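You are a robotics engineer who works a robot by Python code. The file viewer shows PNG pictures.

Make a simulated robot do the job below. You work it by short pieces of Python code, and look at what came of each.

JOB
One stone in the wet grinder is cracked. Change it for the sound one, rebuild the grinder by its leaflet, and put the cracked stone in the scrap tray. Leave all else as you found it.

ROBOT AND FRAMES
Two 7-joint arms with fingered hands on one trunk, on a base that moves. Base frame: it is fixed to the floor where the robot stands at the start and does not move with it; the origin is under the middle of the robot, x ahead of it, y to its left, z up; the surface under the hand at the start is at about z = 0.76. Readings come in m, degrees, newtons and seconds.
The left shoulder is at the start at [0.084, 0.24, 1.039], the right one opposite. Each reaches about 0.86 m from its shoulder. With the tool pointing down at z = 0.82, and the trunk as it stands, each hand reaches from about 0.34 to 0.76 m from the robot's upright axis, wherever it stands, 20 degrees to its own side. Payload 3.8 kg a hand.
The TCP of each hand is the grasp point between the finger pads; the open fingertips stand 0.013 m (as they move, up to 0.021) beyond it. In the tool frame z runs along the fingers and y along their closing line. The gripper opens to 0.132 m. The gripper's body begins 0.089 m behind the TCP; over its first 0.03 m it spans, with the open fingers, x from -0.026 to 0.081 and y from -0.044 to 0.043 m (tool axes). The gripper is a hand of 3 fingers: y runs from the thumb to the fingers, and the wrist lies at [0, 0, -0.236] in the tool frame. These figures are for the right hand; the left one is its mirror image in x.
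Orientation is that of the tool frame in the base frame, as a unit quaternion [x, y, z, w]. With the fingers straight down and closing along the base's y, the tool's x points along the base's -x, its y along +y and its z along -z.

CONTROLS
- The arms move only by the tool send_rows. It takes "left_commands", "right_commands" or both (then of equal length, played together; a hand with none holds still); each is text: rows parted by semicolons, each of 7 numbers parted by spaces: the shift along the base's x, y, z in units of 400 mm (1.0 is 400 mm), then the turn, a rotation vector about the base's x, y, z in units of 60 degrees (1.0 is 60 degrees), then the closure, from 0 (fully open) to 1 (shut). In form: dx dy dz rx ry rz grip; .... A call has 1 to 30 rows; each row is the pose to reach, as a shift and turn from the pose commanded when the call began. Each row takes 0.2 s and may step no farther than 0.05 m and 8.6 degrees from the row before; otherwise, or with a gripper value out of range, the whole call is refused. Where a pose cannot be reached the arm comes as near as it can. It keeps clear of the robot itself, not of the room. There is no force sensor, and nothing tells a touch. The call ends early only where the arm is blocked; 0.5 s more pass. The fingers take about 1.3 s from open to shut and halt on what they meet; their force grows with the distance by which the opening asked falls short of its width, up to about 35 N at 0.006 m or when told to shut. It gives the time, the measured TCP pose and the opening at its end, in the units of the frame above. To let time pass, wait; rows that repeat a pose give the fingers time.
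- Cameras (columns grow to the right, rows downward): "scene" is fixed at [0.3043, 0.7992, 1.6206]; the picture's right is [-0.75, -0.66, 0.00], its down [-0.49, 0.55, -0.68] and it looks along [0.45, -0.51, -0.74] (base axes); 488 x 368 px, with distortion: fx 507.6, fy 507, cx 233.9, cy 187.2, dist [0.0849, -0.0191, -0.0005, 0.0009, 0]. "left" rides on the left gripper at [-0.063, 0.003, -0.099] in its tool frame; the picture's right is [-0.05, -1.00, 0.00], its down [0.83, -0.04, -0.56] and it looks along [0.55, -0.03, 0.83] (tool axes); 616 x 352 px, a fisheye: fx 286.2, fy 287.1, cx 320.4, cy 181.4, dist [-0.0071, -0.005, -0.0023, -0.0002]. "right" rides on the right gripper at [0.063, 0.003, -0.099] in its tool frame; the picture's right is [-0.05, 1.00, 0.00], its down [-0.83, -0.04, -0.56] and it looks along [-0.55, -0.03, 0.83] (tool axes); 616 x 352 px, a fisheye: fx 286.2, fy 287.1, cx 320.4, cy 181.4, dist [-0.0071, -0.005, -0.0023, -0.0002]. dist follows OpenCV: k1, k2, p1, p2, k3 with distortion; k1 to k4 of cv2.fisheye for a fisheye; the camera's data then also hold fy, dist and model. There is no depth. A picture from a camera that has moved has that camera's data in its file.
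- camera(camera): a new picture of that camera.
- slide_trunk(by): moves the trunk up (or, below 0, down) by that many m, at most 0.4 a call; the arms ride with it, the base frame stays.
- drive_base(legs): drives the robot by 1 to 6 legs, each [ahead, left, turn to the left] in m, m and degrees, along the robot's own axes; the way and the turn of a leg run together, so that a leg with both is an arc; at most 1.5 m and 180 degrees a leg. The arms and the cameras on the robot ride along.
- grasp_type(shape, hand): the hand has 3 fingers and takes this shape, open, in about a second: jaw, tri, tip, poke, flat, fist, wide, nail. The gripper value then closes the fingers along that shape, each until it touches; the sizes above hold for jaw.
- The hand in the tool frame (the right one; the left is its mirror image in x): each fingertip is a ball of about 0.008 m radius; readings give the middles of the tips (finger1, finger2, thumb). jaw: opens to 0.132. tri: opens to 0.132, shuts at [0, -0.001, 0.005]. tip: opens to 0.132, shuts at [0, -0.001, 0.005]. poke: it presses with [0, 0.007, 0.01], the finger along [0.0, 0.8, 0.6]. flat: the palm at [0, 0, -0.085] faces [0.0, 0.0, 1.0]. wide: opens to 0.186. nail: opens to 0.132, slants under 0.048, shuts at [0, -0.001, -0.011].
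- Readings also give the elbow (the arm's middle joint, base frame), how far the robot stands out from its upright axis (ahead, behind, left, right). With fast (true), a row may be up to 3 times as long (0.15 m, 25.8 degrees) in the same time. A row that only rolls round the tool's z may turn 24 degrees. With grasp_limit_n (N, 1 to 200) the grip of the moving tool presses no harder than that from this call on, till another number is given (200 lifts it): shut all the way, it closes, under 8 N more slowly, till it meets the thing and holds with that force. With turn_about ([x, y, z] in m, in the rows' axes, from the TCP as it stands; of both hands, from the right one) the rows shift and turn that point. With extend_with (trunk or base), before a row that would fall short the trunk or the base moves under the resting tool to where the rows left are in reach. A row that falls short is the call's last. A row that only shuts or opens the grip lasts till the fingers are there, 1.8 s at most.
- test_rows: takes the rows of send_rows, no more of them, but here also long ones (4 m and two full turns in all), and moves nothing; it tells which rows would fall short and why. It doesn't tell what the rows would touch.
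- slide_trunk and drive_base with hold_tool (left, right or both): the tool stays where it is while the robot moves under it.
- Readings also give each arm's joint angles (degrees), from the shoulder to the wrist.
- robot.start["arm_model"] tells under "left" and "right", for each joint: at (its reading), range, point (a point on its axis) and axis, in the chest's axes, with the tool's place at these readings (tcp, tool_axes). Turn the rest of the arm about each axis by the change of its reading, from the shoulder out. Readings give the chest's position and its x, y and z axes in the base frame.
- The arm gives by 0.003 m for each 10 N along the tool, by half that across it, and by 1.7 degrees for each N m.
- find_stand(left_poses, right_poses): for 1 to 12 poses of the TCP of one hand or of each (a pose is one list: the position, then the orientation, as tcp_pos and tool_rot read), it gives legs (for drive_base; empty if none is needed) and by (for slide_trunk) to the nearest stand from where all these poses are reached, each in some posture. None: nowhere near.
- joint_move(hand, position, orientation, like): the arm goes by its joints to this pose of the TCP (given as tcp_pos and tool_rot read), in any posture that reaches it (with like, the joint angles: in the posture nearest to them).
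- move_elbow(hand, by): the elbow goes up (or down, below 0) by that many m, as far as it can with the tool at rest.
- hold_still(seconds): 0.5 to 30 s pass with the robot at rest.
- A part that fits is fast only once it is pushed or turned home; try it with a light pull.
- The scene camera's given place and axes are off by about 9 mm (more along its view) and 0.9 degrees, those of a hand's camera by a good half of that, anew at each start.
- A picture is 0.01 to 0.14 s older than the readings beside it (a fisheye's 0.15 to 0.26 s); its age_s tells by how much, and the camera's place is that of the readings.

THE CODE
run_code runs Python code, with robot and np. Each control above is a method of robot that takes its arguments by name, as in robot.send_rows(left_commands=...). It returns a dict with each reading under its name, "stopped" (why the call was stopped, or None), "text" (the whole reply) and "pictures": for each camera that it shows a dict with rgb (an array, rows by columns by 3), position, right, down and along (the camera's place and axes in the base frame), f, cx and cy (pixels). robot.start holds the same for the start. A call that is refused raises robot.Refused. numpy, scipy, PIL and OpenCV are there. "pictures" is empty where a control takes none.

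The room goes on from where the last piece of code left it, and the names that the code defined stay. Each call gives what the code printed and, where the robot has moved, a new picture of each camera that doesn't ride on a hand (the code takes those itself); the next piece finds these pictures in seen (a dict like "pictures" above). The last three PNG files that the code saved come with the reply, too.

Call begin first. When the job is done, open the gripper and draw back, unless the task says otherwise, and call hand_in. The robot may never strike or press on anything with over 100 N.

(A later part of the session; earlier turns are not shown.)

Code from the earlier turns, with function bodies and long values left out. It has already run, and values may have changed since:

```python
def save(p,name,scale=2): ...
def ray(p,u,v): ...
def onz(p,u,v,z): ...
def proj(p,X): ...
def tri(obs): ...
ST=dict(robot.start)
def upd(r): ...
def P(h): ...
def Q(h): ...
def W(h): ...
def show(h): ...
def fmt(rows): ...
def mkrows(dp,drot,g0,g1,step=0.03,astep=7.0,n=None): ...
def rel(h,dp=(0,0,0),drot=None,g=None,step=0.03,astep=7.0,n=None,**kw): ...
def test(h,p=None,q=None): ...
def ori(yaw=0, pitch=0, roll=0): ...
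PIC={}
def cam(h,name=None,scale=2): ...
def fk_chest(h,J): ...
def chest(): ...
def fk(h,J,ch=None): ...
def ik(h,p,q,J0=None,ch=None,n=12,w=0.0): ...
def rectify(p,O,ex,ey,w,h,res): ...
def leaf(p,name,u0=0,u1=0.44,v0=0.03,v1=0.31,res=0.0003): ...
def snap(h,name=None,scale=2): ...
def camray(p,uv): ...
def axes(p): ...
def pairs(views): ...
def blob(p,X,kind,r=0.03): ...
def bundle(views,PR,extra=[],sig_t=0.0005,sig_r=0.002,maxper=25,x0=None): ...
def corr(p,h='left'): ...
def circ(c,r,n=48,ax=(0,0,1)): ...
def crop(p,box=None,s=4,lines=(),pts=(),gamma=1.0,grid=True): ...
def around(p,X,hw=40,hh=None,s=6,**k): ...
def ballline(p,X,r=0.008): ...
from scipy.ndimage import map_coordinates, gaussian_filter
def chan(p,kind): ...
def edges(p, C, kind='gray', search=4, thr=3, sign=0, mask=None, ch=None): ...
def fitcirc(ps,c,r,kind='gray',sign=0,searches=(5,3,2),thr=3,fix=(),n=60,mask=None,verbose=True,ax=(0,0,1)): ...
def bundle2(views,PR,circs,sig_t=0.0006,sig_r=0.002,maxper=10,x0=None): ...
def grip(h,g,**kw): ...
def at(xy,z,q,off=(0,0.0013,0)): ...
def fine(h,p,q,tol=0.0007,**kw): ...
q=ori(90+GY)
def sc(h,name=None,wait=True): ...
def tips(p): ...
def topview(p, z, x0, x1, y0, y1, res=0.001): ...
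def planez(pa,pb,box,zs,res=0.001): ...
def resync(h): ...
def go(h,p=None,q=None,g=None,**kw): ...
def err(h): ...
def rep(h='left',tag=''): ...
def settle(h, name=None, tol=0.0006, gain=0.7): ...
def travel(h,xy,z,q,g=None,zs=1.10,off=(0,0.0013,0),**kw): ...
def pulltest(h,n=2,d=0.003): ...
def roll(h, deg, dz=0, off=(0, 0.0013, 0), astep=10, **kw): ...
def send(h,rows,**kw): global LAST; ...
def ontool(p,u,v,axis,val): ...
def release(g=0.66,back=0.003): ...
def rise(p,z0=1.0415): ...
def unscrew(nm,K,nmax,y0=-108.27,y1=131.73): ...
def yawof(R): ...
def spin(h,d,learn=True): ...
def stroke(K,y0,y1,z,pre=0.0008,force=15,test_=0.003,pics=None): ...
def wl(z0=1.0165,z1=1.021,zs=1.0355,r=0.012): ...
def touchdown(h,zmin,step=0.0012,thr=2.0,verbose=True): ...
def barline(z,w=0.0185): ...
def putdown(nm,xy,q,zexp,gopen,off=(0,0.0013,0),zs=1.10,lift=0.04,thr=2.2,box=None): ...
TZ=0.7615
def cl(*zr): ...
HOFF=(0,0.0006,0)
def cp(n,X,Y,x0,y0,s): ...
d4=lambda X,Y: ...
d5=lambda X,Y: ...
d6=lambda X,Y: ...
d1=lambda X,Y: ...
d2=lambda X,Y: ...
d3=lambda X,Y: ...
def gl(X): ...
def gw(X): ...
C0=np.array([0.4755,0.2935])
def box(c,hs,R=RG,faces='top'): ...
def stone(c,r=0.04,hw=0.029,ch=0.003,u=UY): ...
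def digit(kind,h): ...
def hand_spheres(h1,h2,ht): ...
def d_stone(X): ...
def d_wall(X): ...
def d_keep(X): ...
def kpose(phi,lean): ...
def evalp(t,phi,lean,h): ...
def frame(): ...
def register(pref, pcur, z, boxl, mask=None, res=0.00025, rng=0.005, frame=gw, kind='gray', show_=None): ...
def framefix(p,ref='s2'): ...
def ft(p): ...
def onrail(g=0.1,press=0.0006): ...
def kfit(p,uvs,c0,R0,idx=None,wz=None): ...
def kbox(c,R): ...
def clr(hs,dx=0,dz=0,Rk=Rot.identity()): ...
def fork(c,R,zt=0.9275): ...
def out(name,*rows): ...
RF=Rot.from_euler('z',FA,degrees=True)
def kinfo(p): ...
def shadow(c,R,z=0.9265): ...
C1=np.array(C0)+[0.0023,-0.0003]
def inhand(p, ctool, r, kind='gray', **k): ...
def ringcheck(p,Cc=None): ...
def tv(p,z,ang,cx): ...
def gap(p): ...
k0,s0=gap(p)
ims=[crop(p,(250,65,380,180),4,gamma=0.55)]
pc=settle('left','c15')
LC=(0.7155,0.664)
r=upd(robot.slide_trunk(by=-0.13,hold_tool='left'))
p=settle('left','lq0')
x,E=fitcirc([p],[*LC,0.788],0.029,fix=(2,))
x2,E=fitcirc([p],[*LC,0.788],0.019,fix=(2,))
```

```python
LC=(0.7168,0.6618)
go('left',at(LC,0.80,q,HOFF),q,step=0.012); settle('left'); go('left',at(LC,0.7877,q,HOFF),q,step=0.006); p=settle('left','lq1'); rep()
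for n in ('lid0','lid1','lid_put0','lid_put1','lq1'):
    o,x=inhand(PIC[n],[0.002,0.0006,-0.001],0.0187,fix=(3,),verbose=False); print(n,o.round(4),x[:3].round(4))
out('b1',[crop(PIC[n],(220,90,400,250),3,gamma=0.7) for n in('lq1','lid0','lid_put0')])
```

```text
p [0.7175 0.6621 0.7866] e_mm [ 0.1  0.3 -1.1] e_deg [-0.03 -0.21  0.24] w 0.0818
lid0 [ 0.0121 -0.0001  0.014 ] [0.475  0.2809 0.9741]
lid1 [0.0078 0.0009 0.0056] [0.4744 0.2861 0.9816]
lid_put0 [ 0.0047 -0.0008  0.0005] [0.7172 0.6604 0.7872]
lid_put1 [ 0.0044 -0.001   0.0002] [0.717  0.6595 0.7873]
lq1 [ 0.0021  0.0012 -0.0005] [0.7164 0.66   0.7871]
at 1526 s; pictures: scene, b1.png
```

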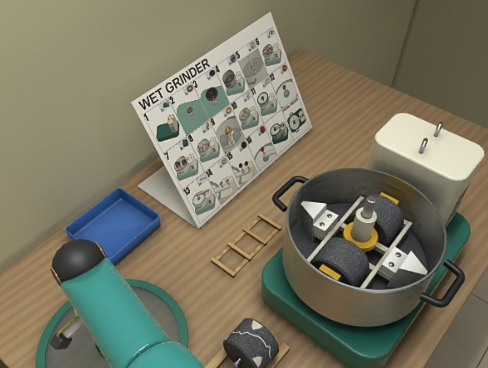

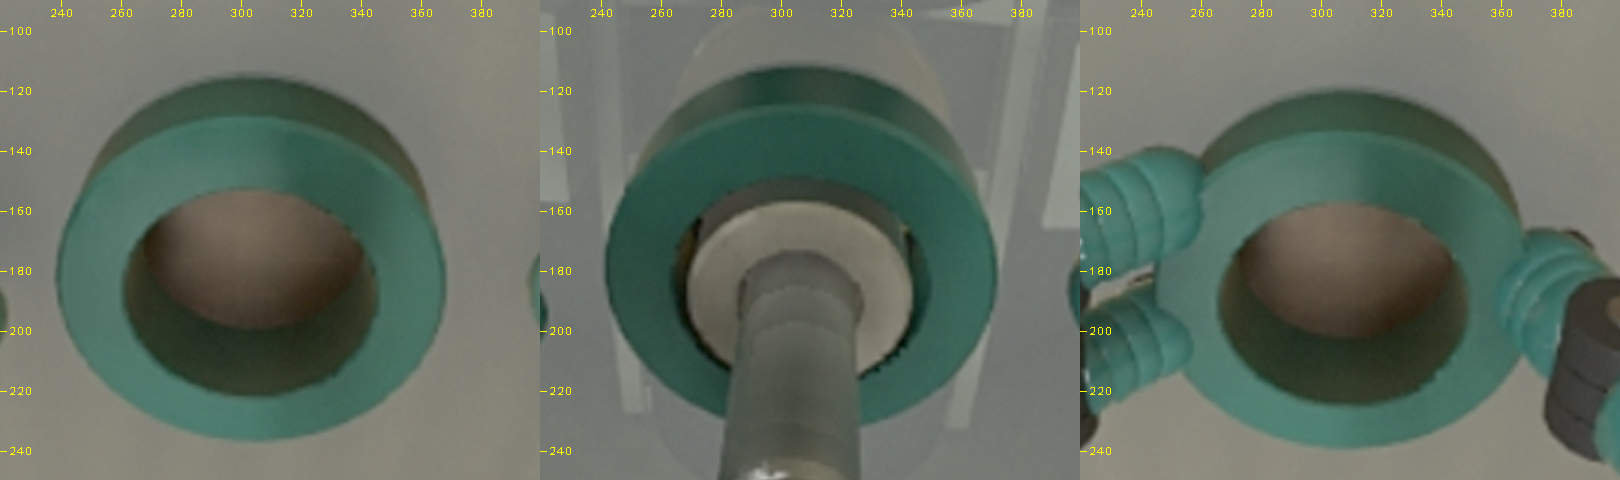

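```python
rel('left',(-0.0005,-0.0018,0.0003)); p=sc('left','lq2'); rep()
grip('left',1.0,grasp_limit_n=25); p1=sc('left','lq3'); rep(); ft(p1)
rel('left',(0,0,0.03),step=0.008); p=sc('left','lq4'); rep(); ft(p)
for n in ('lq2','lq3','lq4'):
    o,x=inhand(PIC[n],[0.001,0.0,-0.001],0.0187,fix=(3,),verbose=False); print(n,o.round(4),x[:3].round(4))
out('b1',[crop(p1,s=1.4),crop(p,s=1.4)])
```

```text
p [0.7172 0.6602 0.7875] e_mm [ 0.3  0.2 -0.5] e_deg [-0.02 -0.21  0.27] w 0.0818
 p [0.7173 0.6604 0.7866] e_mm [ 0.4  0.4 -1.4] e_deg [-0.06 -0.04  0.3 ] w 0.0487
[[-0.0128, 0.031, 0.0057], [0.0121, 0.032, 0.0058], [0.0001, -0.0342, 0.0039]]
 p [0.7173 0.6605 0.8169] e_mm [ 0.4  0.5 -1.1] e_deg [-0.06 -0.1   0.28] w 0.0487
[[-0.0128, 0.031, 0.0057], [0.0121, 0.032, 0.0058], [0.0001, -0.0342, 0.0039]]
lq2 [ 0.0005  0.0007 -0.    ] [0.7166 0.6596 0.7875]
lq3 [ 0.0007 -0.0001 -0.001 ] [0.7174 0.6597 0.7876]
lq4 [ 0.0008 -0.0003 -0.001 ] [0.7176 0.6597 0.818 ]
at 1531 s; pictures: scene, b1.png
```

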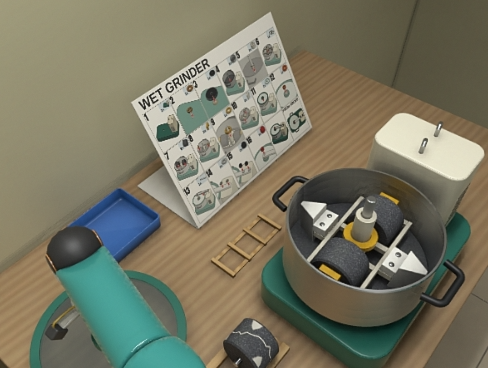

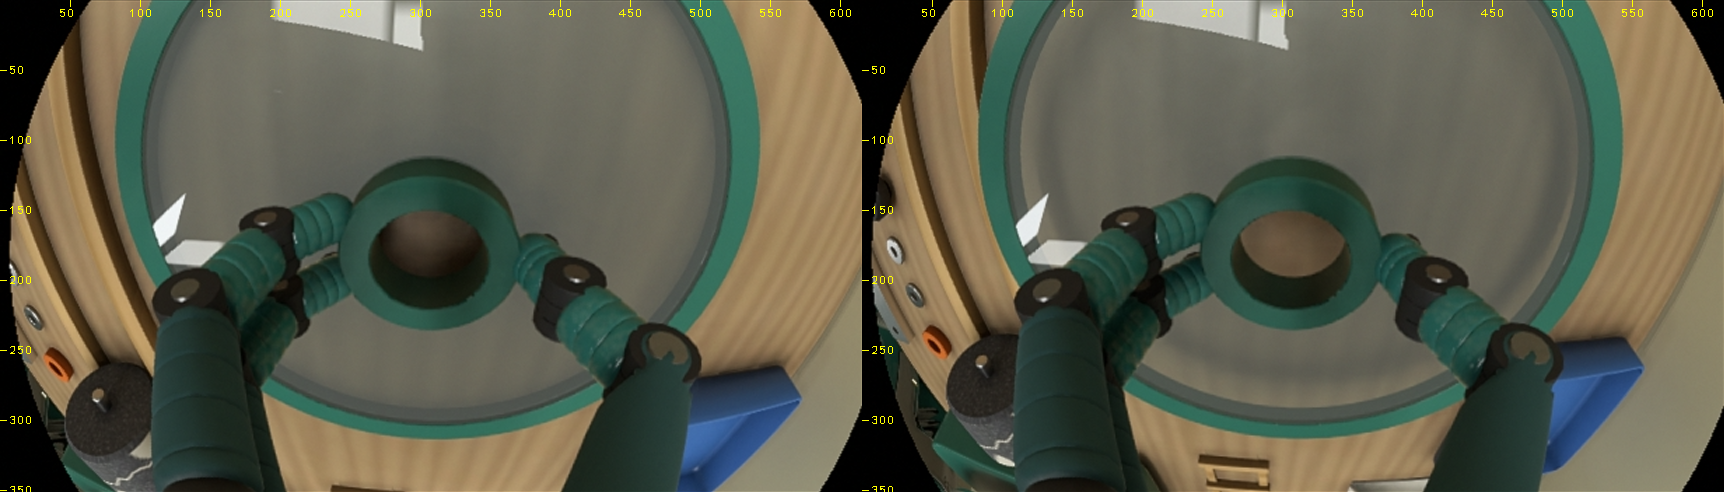

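```python
LO=np.array([0.0008,-0.0003,0])
go('left',at((0.70,0.655),0.90,q,LO),q,step=0.02); go('left',at((0.66,0.60),1.04,q,LO),q,step=0.02)
r=upd(robot.slide_trunk(by=0.12,hold_tool='left')); print(r['stopped'],r['chest position']); p=sc('left'); resync('left'); resync('right')
go('left',at((0.66,0.60),1.09,q,LO),q,step=0.02); go('left',at(C1,1.09,q,LO),q,step=0.02); settle('left')
go('left',at(C1,1.066,q,LO),q,step=0.01); p=settle('left','lq5'); rep(); ft(p)
o,x=inhand(p,[0.001,0.0,-0.001],0.0187,fix=(3,),verbose=False); print(o.round(4),x[:3].round(4))
Lt=[circ([*C1,0.992],0.016),circ([*C1,1.0305],0.007),circ([*C0,0.970],0.1215,120),circ([*C0,0.970],0.125,120)]
out('b1',crop(p,s=2.5,lines=Lt,gamma=0.8))
```

```text
None [0.0771, 0.2495, 1.1646]
 p [0.478  0.2936 1.067 ] e_mm [ 0.6 -0.4  1. ] e_deg [-0.17 -0.05 -0.18] w 0.0485
[[-0.012, 0.0297, 0.0053], [0.0122, 0.0315, 0.0053], [0.0001, -0.0342, 0.0039]]
[ 0.0015 -0.0005 -0.0005] [0.4786 0.2921 1.0675]
at 1546 s; pictures: scene, b1.png
```

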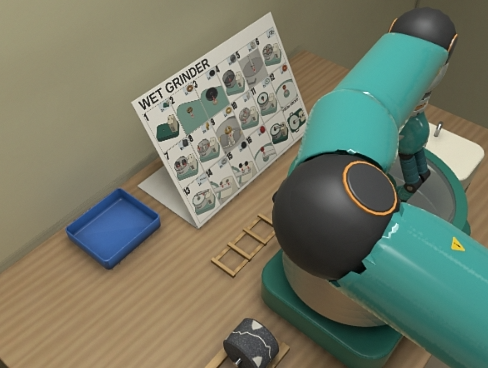

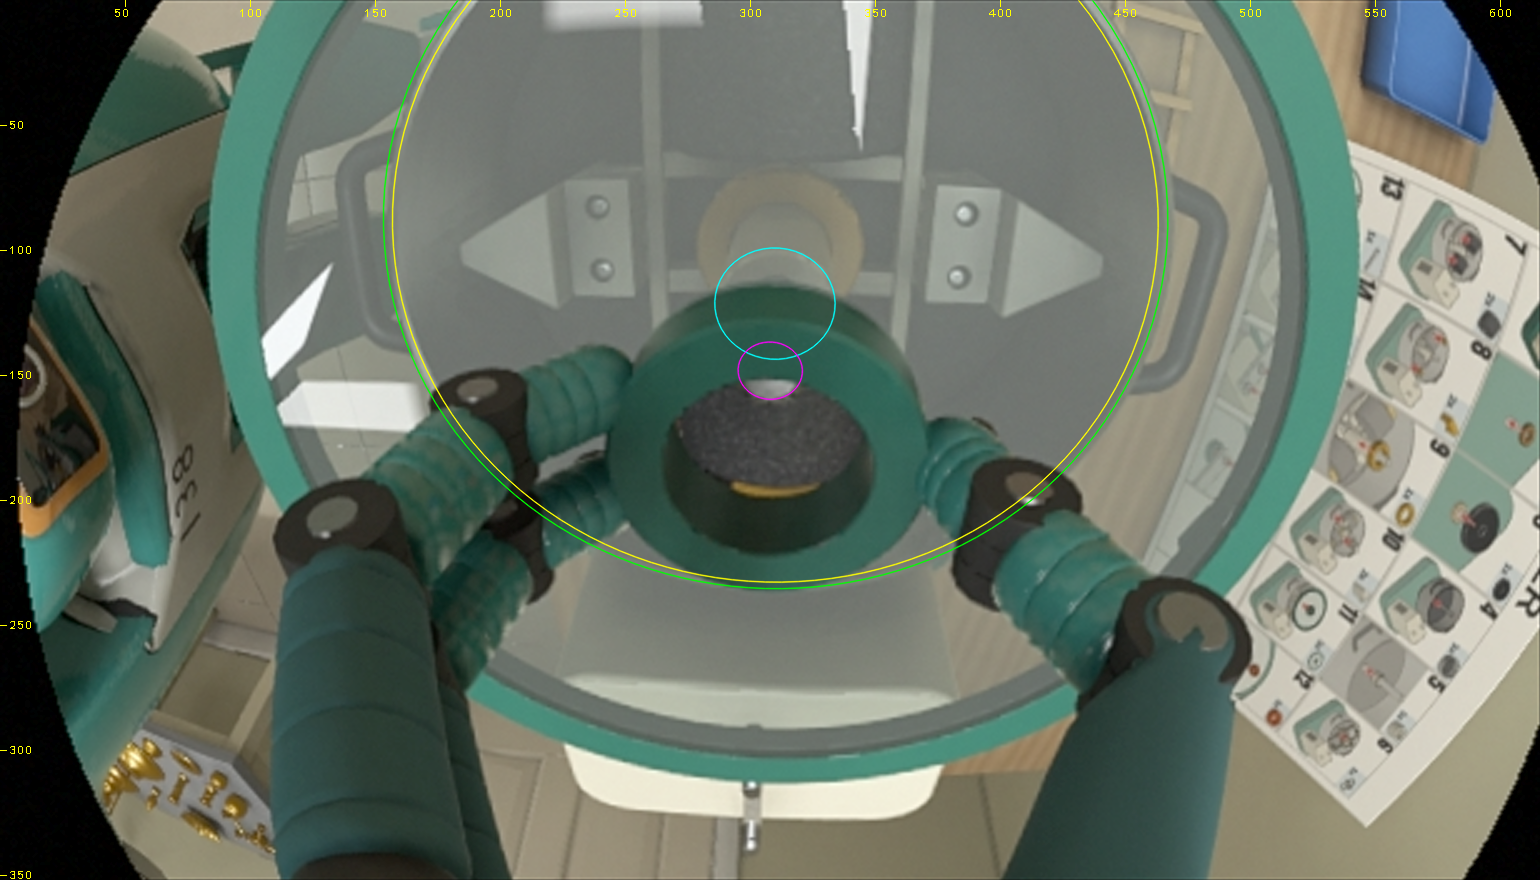

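```python
LO=np.array([0.0015,-0.0005,0]); LT=(0.4768,0.2937); ims=[]
for z in (1.035,1.018,1.010,1.003,0.998,0.994,0.991):
    go('left',at(LT,z,q,LO),q,step=0.006); p=settle('left') if z>1.015 else sc('left'); rep(); PIC['lq6']=p
    ims.append(crop(p,(230,100,390,260),2.5,gamma=0.7))
    if err('left')[0][2]>2.5: break
ft(p)
out('b1',ims[:4],*([ims[4:]+[crop(PIC['lid1'],(230,100,390,260),2.5,gamma=0.7)]] if len(ims)>4 else []))
```

```text
p [0.4757 0.2951 1.0344] e_mm [-0.5 -0.1 -0.6] e_deg [-0.17 -0.16 -0.1 ] w 0.0485
 p [0.4764 0.2946 1.0173] e_mm [ 0.1 -0.6 -0.7] e_deg [-0.15 -0.1  -0.13] w 0.0485
 p [0.4762 0.2948 1.0089] e_mm [-0.  -0.3 -1.1] e_deg [-0.13 -0.05 -0.1 ] w 0.0485
 p [0.4755 0.2945 1.0013] e_mm [-0.7 -0.7 -1.7] e_deg [-0.17 -0.04 -0.15] w 0.0485
 p [0.4766 0.2951 0.9975] e_mm [ 0.4 -0.1 -0.5] e_deg [-0.13 -0.11 -0.1 ] w 0.0486
 p [0.4768 0.2945 0.9933] e_mm [ 0.5 -0.7 -0.7] e_deg [-0.13 -0.12 -0.14] w 0.0486
 p [0.4762 0.295  0.9905] e_mm [-0.  -0.2 -0.5] e_deg [-0.15 -0.05 -0.1 ] w 0.0486
[[-0.0116, 0.0293, 0.0048], [0.0122, 0.0315, 0.0053], [-0.0002, -0.0353, 0.0041]]
at 1556 s; pictures: scene, b1.png
```

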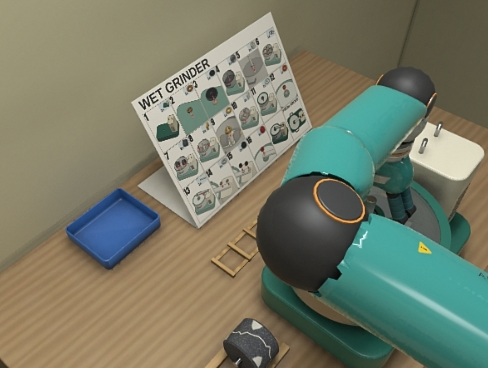

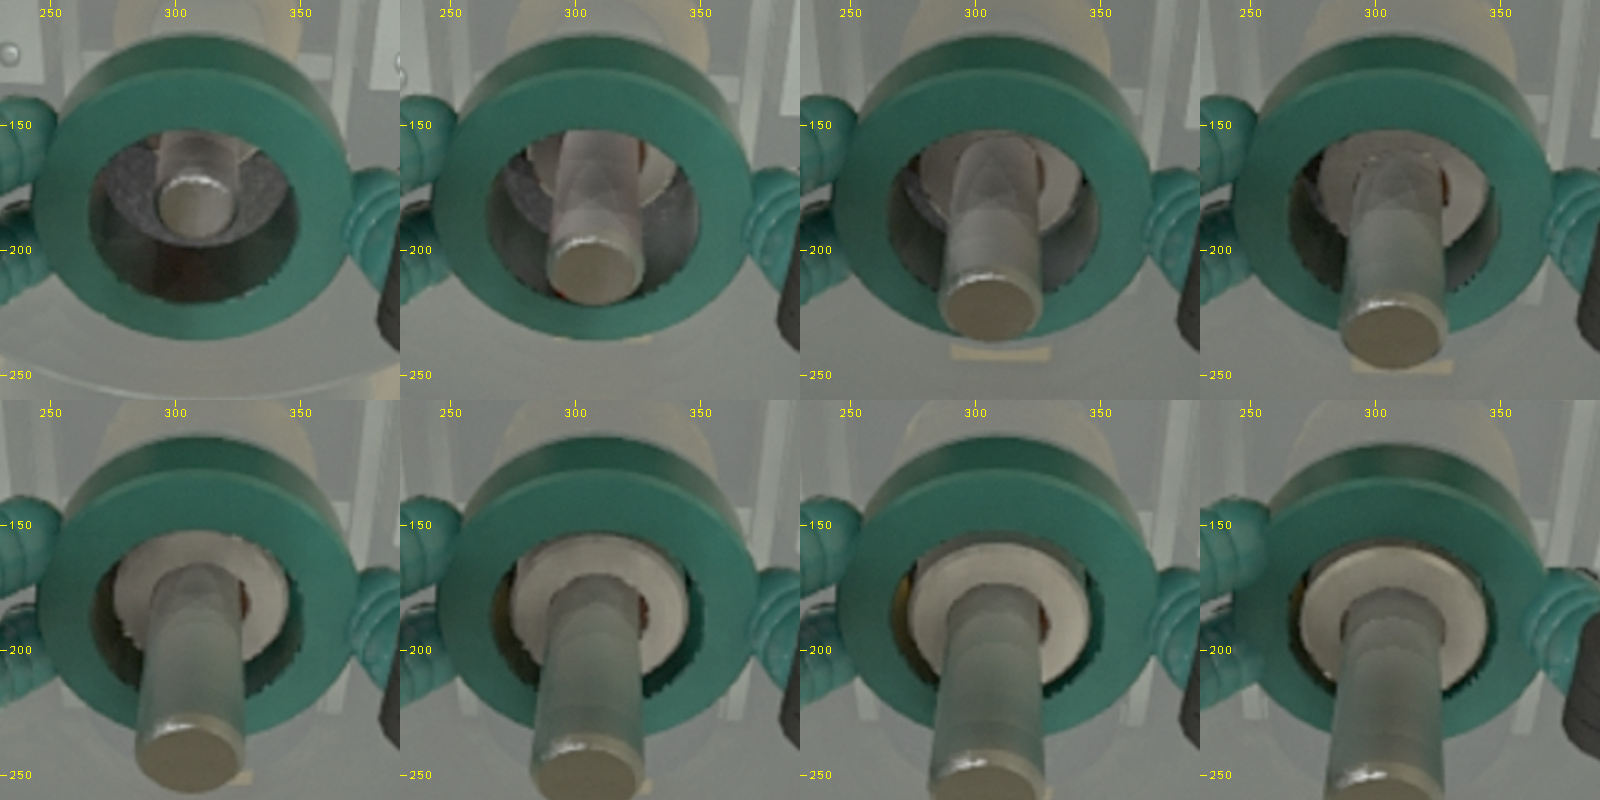

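```python
e=touchdown('left',0.981,step=0.001,thr=2.0); p=sc('left','lq7'); rep()
rel('left',(0,0,0.0015)); grip('left',0.38); p=sc('left','lq8'); rep()
out('b1',[crop(p,(70,0,560,330),1.9,gamma=0.8),crop(PIC['lid0'],(70,0,560,330),1.9,gamma=0.8)],[crop(p,(230,100,390,280),4,gamma=0.7),crop(PIC['lid0'],(230,100,390,280),4,gamma=0.7)])
rel('left',(0,0,0.03),step=0.01); rel('left',(0,0,0.06))
```

```text
touch [(0.9901, 0.1), (0.9896, 0.6), (0.988, -0.0), (0.9873, 0.3), (0.9871, 1.1), (0.9871, 2.1)]
 p [0.4762 0.2944 0.9871] e_mm [-0.  -0.8  2.1] e_deg [ 0.28 -0.17 -0.11] w 0.0486
 p [0.4766 0.2944 0.9857] e_mm [ 0.3 -0.7 -0.8] e_deg [ 0.21  0.1  -0.12] w 0.0812
at 1567 s; pictures: scene, b1.png
```

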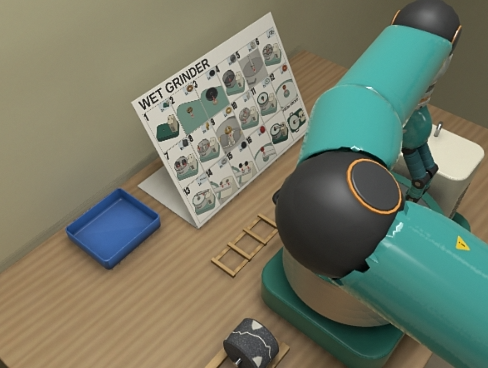

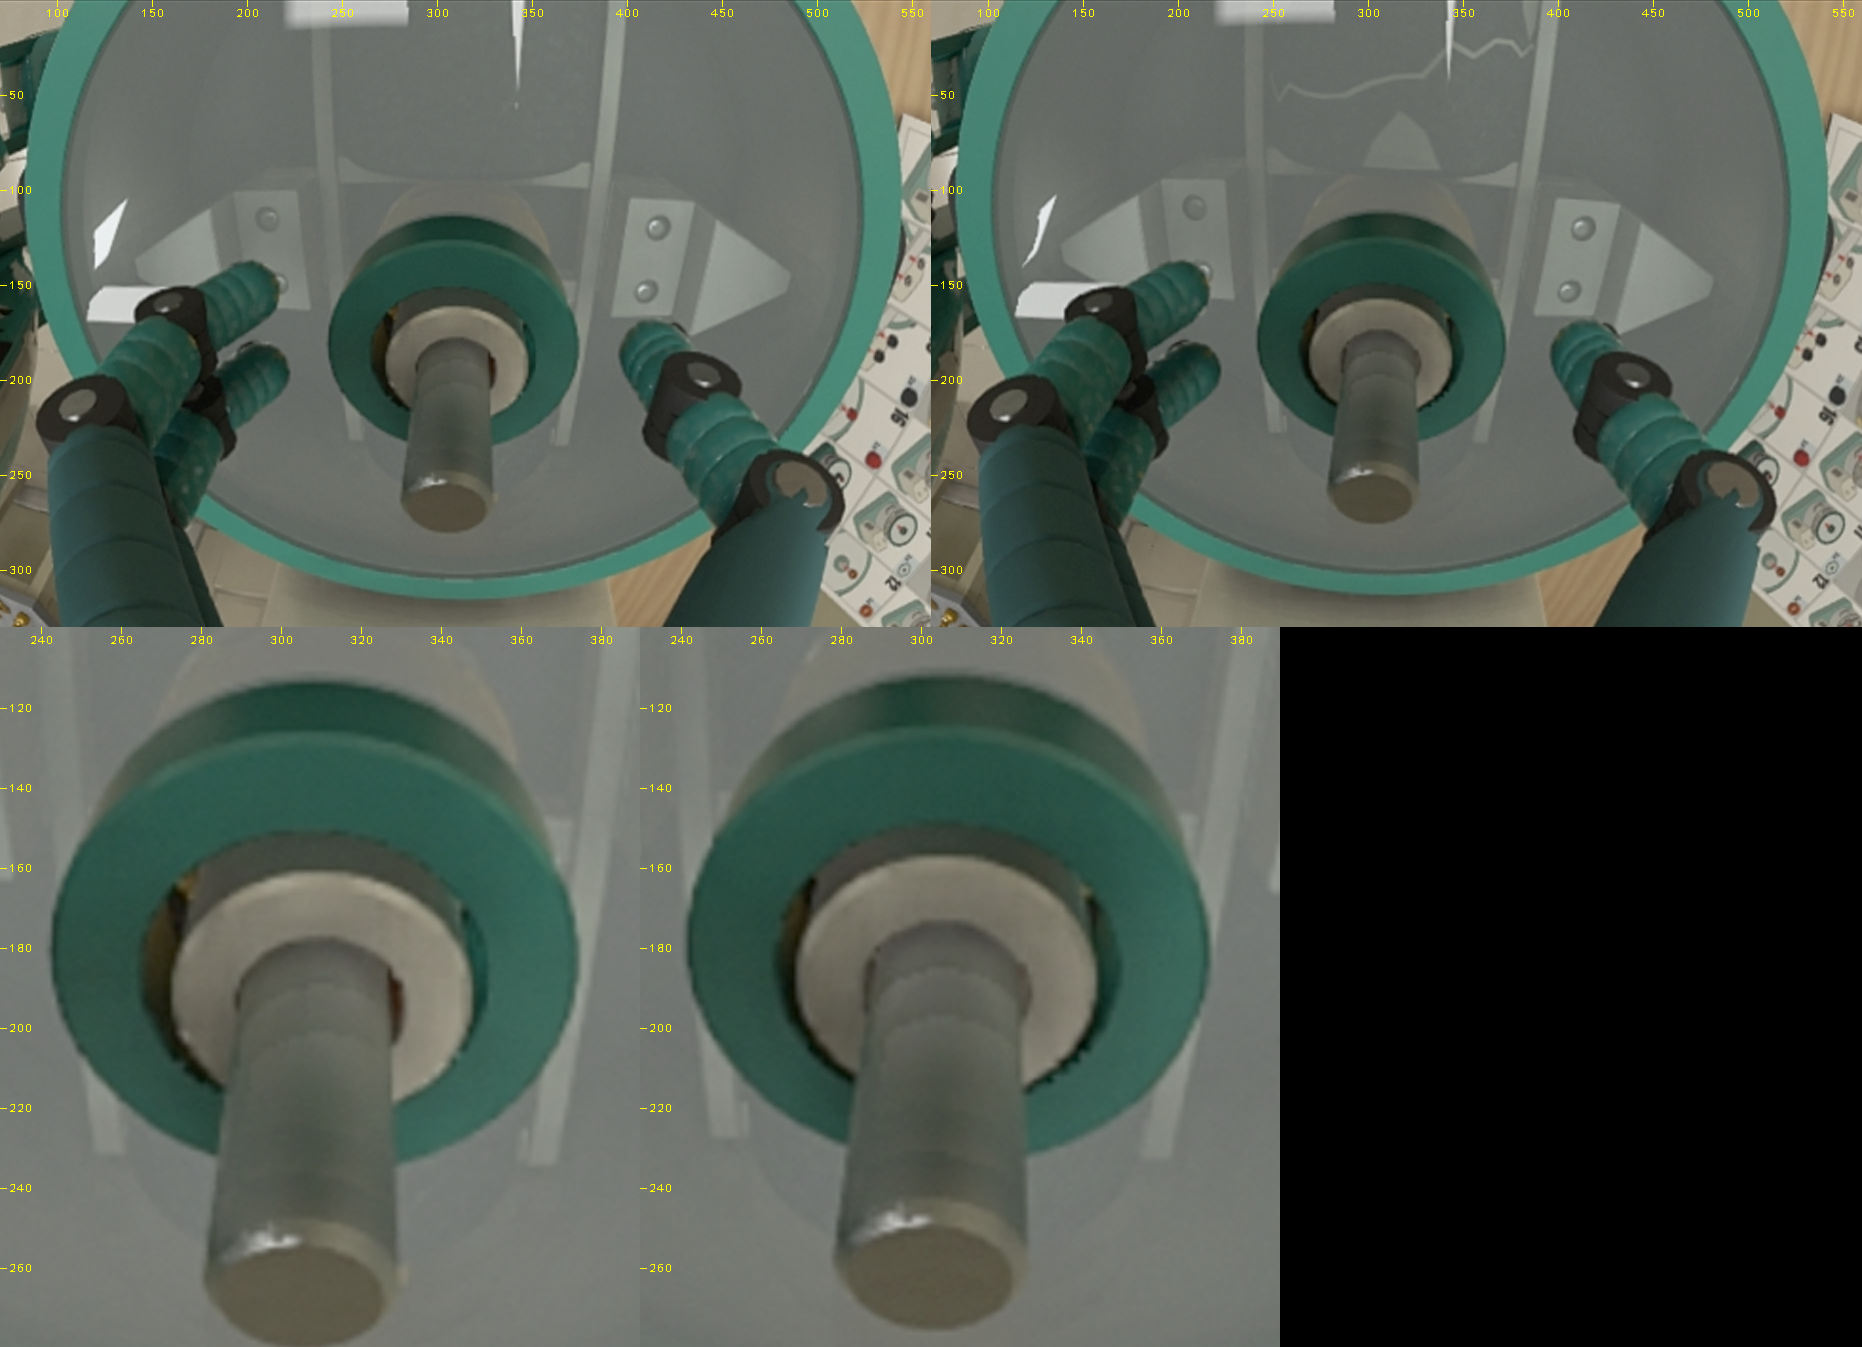

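```python
OR=(0.4085,0.510)
travel('left',OR,0.82,q,g=0.64,zs=1.075); p=settle('left','oq0'); rep()
x2,E=fitcirc([p],[*OR,TZ+0.0095],0.009,fix=(2,)); x,E=fitcirc([p],x2[:3],0.016,fix=(2,),searches=(3,2))
for n in ('ring0','ring1','ring2','ring_put0'): print(n,PIC[n]['tcp'].round(4))
out('b1',[around(p,[*OR,0.77],50,s=5,lines=[circ(x[:3],x[3]),circ(x2[:3],x2[3])])]+[crop(PIC[n],(250,120,370,250),4) for n in('ring0','ring1')],[crop(PIC[n],(250,100,370,230),4) for n in('ring2','ring_put0')])
```

```text
p [0.4092 0.5101 0.8189] e_mm [-0.6  0.1 -1.1] e_deg [ 0.12 -0.09 -0.1 ] w 0.0477
circle [0.4081 0.5097 0.771  0.0089] n [61] med 0.15
circle [0.4083 0.5097 0.771  0.0161] n [43] med 0.15
ring0 [0.4764 0.2948 1.0045]
ring1 [0.4763 0.2947 1.0046]
ring2 [0.4766 0.2936 1.052 ]
ring_put0 [0.4097 0.5103 0.7749]
at 1573 s; pictures: scene, b1.png
```

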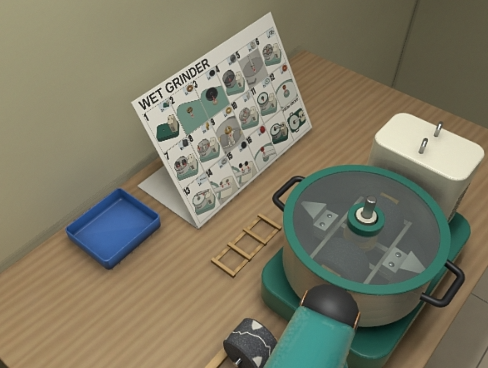

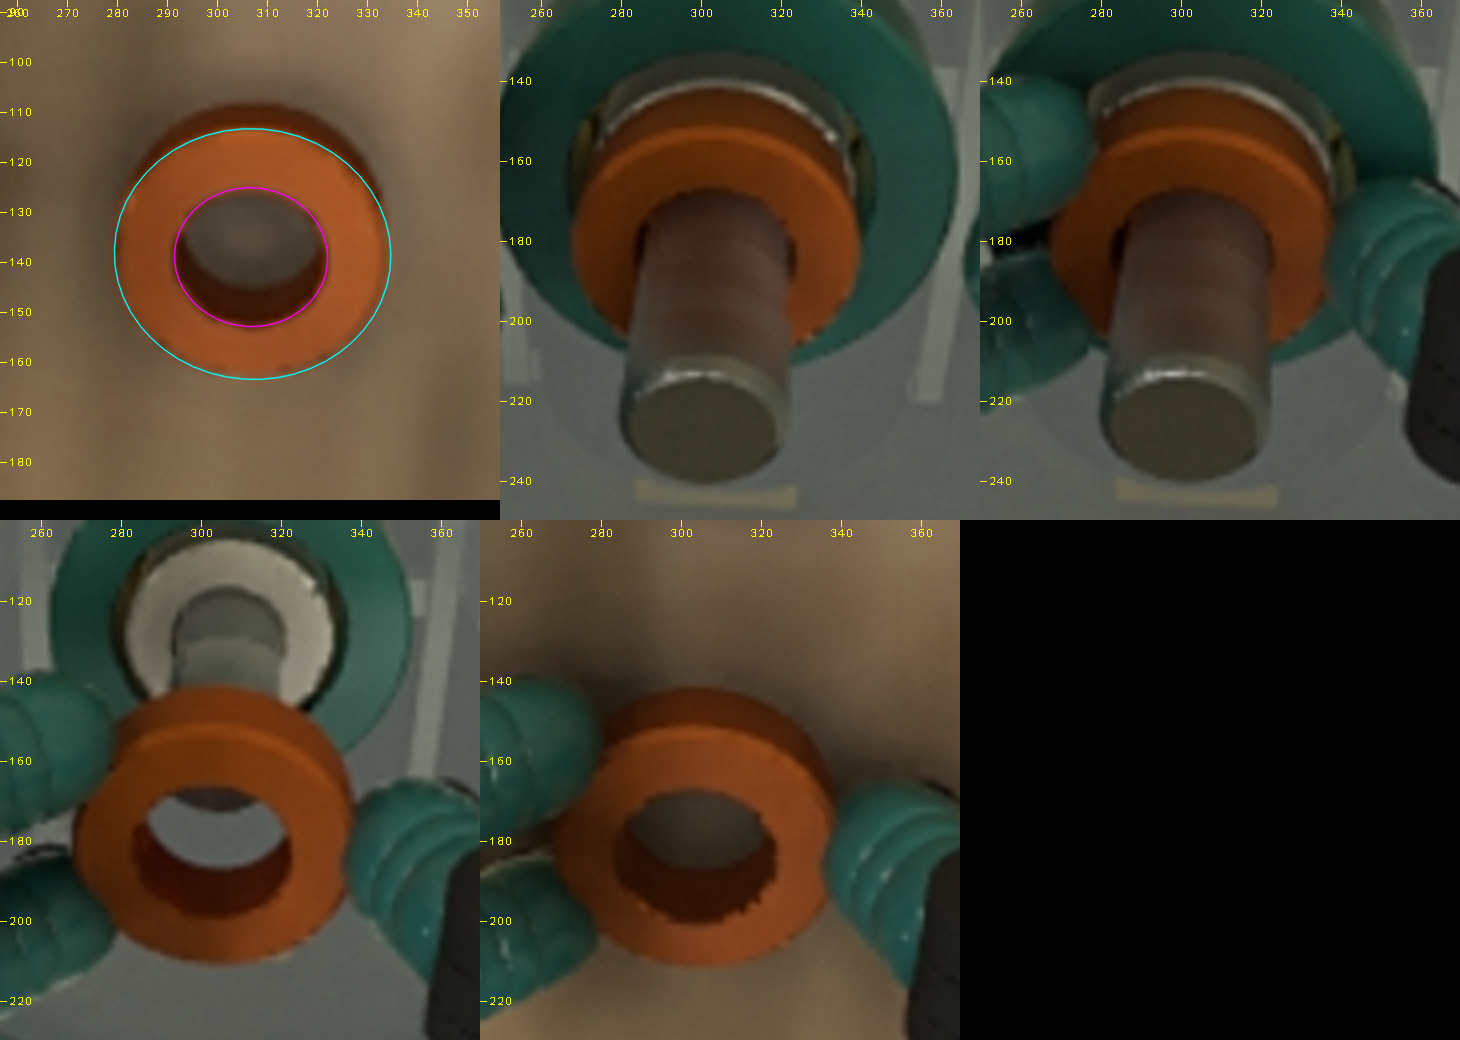

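```python
OR=(0.4082,0.5097)
go('left',at(OR,0.785,q),q,step=0.015); settle('left'); go('left',at(OR,0.7748,q),q,step=0.005); p=sc('left','oq1'); rep()
grip('left',1.0,grasp_limit_n=10); p=sc('left','oq2'); rep(); ft(p)
rel('left',(0,0,0.02),step=0.007); p=sc('left','oq3'); rep(); ft(p)
o1,x1=inhand(p,[0.001,0.0013,0.0035],0.016,fix=(3,),searches=(3,2)); o2,x2=inhand(p,[0.001,0.0013,0.0035],0.009,fix=(3,),searches=(3,2)); print(o1,o2)
for n in('ring1','ring2'): print(n,inhand(PIC[n],[0.001,0.0013,0.0035],0.016,fix=(3,),searches=(3,2),verbose=False)[0])
out('b1',[crop(p,(250,120,370,230),6,lines=[circ(x1[:3],x1[3]),circ(x2[:3],x2[3])]),crop(p,(250,120,370,230),6)])
```

```text
p [0.4096 0.5101 0.7741] e_mm [ 0.1  0.4 -0.7] e_deg [ 0.17  0.03 -0.12] w 0.0479
 p [0.4101 0.5095 0.7738] e_mm [ 0.6 -0.3 -1. ] e_deg [ 0.26 -0.05 -0.03] w 0.0242
[[-0.0121, 0.0205, 0.0052], [0.012, 0.0215, 0.0048], [0.0, -0.0197, 0.0039]]
 p [0.4094 0.5109 0.7937] e_mm [-0.1  1.2 -1.1] e_deg [ 0.19 -0.15 -0.07] w 0.0242
[[-0.0121, 0.0205, 0.0052], [0.012, 0.0215, 0.0048], [0.0, -0.0197, 0.0039]]
circle [0.4071 0.5111 0.7911 0.016 ] n [43] med 0.23
circle [0.407  0.5092 0.7886 0.009 ] n [57] med 0.37
[-0.0003  0.0024  0.0026] [0.0017 0.0025 0.0051]
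ring1 [0.0017 0.0016 0.0048]
ring2 [0.0004 0.0013 0.0029]
at 1580 s; pictures: scene, b1.png
```

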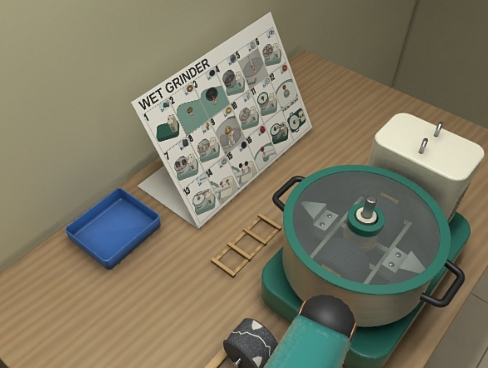

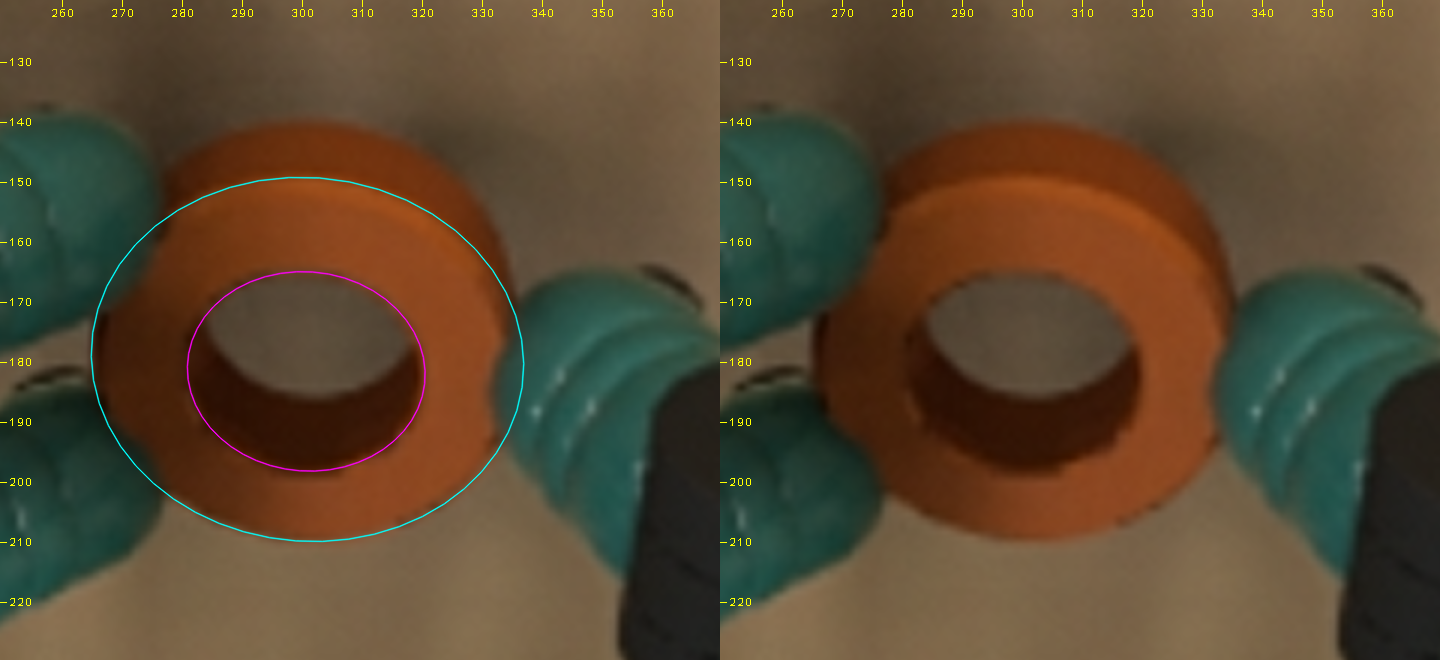

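```python
OO=np.array([0.0003,0.0024,0])
travel('left',C1+[0,-0.022],1.06,q,zs=1.07,off=OO,step=0.025); pa=settle('left','oq4'); rep()
xs,E=fitcirc([pa],[*C1,1.0305],0.0066,fix=(2,),searches=(4,2,2)); xt,E=fitcirc([pa],[*C1,0.992],0.0158,fix=(2,),searches=(4,2,2))
out('b1',around(pa,[*C1,1.015],45,s=8,lines=[circ(xs[:3],xs[3]),circ(xt[:3],xt[3])]))
```

```text
p [0.4795 0.2727 1.0591] e_mm [-0.7  1.2 -0.9] e_deg [-0.07 -0.25 -0.05] w 0.0236
circle [0.4762 0.2936 1.0305 0.0071] n [52] med 0.29
circle [0.4773 0.2944 0.992  0.0158] n [51] med 0.13
at 1587 s; pictures: scene, b1.png
```

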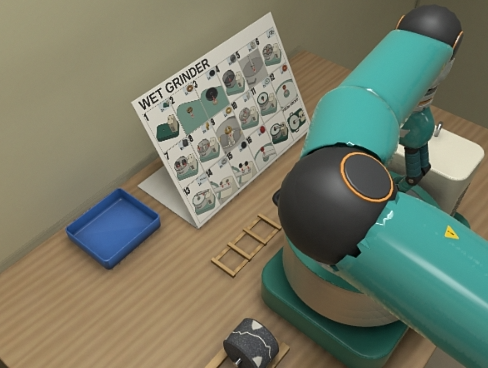

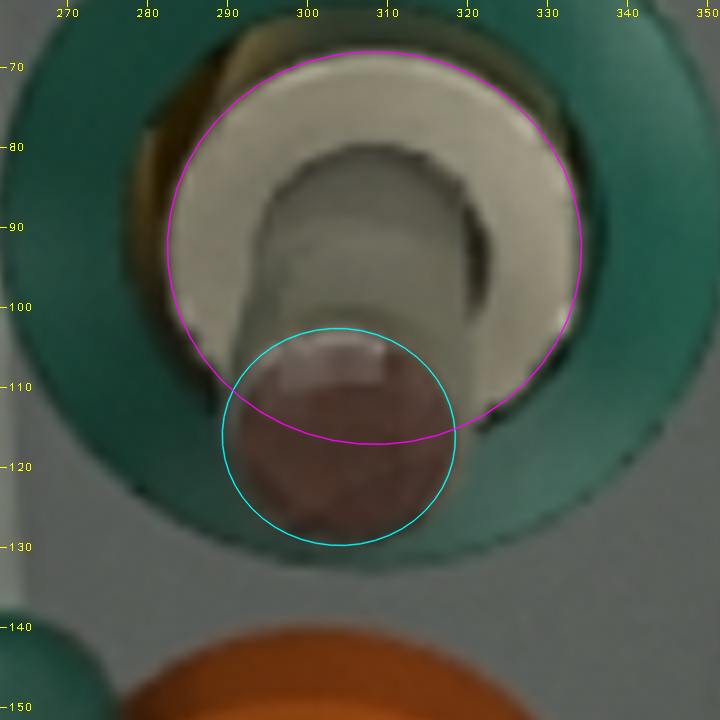

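```python
SH=np.array([0.4767,0.2938])
go('left',at(SH,1.055,q,OO),q); go('left',at(SH,1.0462,q,OO),q,step=0.005); p=settle('left','oq5',tol=0.0003); rep()
def ov(p,off,zt,r):
    c=p['tcp']+p['rot'].apply(off); print('held at',c[:2].round(4)); return [circ([*c[:2],zt],r)]
Lo=ov(p,OO+[0,0,0.0125],1.0295,0.008)
out('b1',[crop(p,(265,130,345,215),9,gamma=0.7),crop(p,(265,130,345,215),9,gamma=0.7,lines=Lo+[circ([*SH,1.0295],0.008)])])
```

```text
p [0.4788 0.294  1.0456] e_mm [-0.3 -0.2 -0.6] e_deg [ 0.23 -0.01  0.06] w 0.0234
held at [0.4764 0.2936]
at 1590 s; pictures: scene, b1.png
```

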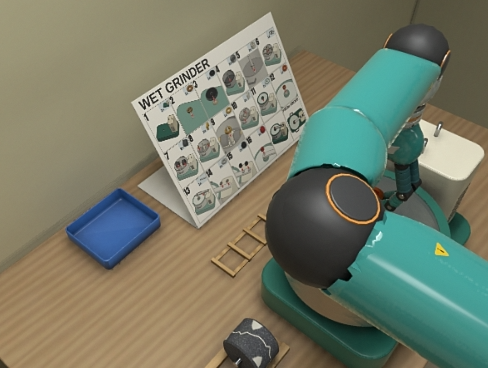

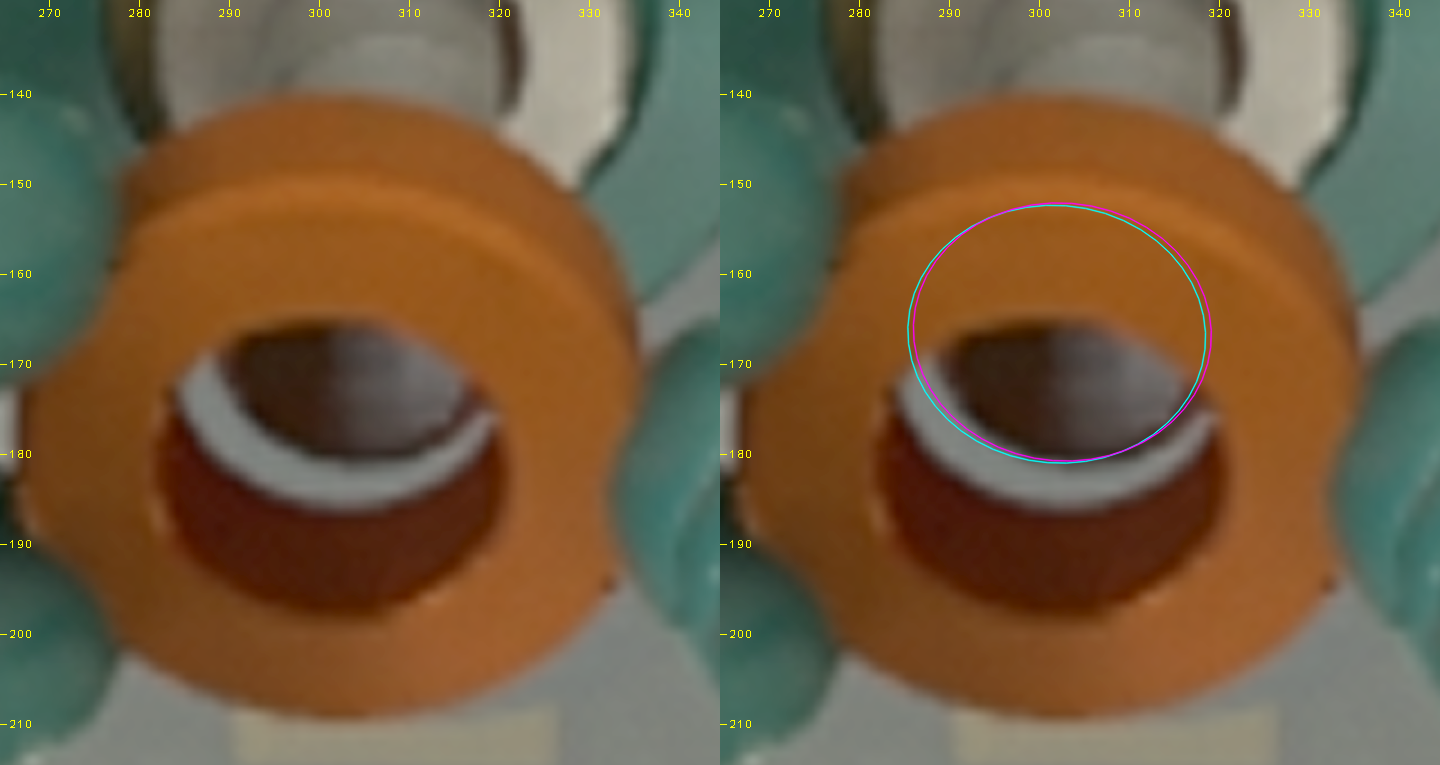

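```python
rel('left',(0.0008,0,-0.001)); ims=[]
for dz in (0.002,0.002,0.002,0.003,0.005,0.008,0.008,0.007):
    rel('left',(0,0,-dz),step=0.004); p=sc('left','oq6'); rep(); ims.append(crop(p,(260,130,350,230),4.4,gamma=0.7))
    if err('left')[0][2]>1.8: break
out('b1',ims[:4],*([ims[4:]] if len(ims)>4 else []))
```

```text
p [0.479  0.2944 1.0429] e_mm [-0.9  0.2 -0.3] e_deg [ 0.22 -0.01  0.02] w 0.0234
 p [0.4793 0.2945 1.0415] e_mm [-0.6  0.3  0.3] e_deg [0.23 0.01 0.04] w 0.0234
 p [0.4793 0.2941 1.0391] e_mm [-0.5 -0.1 -0.1] e_deg [ 0.17 -0.02  0.05] w 0.0234
 p [0.479  0.2943 1.0352] e_mm [-0.8  0.1 -1. ] e_deg [0.23 0.03 0.04] w 0.0234
 p [0.4797 0.2938 1.0295] e_mm [-0.2 -0.4 -1.7] e_deg [0.2  0.   0.02] w 0.0234
 p [0.4787 0.2938 1.0216] e_mm [-1.2 -0.4 -1.6] e_deg [ 0.21  0.02 -0.04] w 0.0234
 p [0.4796 0.295  1.0148] e_mm [-0.3  0.8 -0.4] e_deg [-0.22  0.42  0.09] w 0.0233
 p [0.4791 0.2949 1.0076] e_mm [-0.8  0.7 -0.6] e_deg [-0.22  0.36 -0.02] w 0.0233
at 1600 s; pictures: scene, b1.png
```

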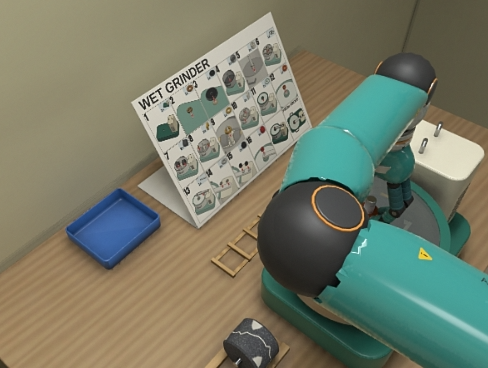

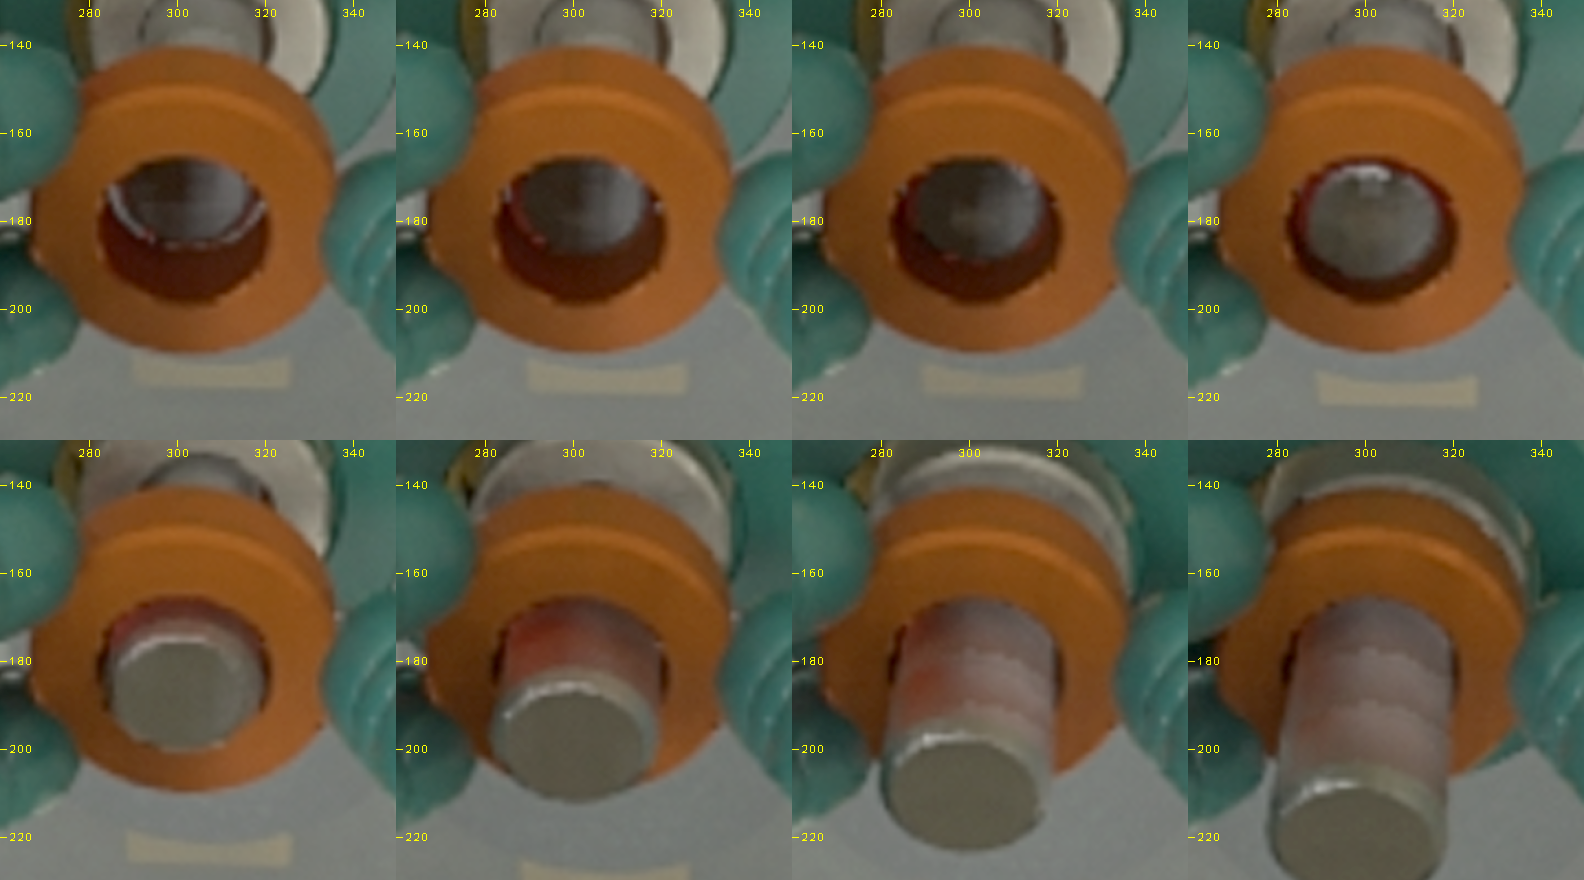

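```python
e=touchdown('left',0.998,step=0.001,thr=2.0); p=sc('left','oq7'); rep()
rel('left',(0,0,0.0018)); grip('left',0.62); p=sc('left','oq8'); rep()
out('b1',[crop(p,(250,120,370,250),5,gamma=0.7),crop(PIC['ring0'],(250,120,370,250),5,gamma=0.7)])
rel('left',(0,0,0.03),step=0.01); rel('left',(0,0,0.045))
for n in ['bar0','bar1','bar2','bar3','bar_put0','bar_put1','bar_put2']: print(n,PIC[n]['tcp'].round(4))
out('b2',[crop(PIC[n],(200,0,420,352),2.2) for n in('bar0','bar1','bar2','bar3')],[crop(PIC[n],(200,0,420,352),2.2) for n in('bar_put0','bar_put2')])
```

```text
touch [(1.0071, -0.1), (1.0066, 0.4), (1.0052, -0.0), (1.0048, 0.6), (1.0046, 1.4), (1.0047, 2.5)]
 p [0.4792 0.2947 1.0047] e_mm [-0.6  0.6  2.5] e_deg [-0.21  0.27 -0.04] w 0.0233
 p [0.4789 0.2945 1.0038] e_mm [-0.9  0.4 -0.2] e_deg [-0.1   0.39 -0.03] w 0.0493
bar0 [0.4785 0.1847 1.06  ]
bar1 [0.4773 0.1843 1.0199]
bar2 [0.4776 0.1844 1.0195]
bar3 [0.4788 0.184  1.0533]
bar_put0 [0.335  0.6294 0.7753]
bar_put1 [0.3342 0.6284 0.7751]
bar_put2 [0.3331 0.6286 0.8133]
at 1610 s; pictures: scene, b1.png, b2.png
```

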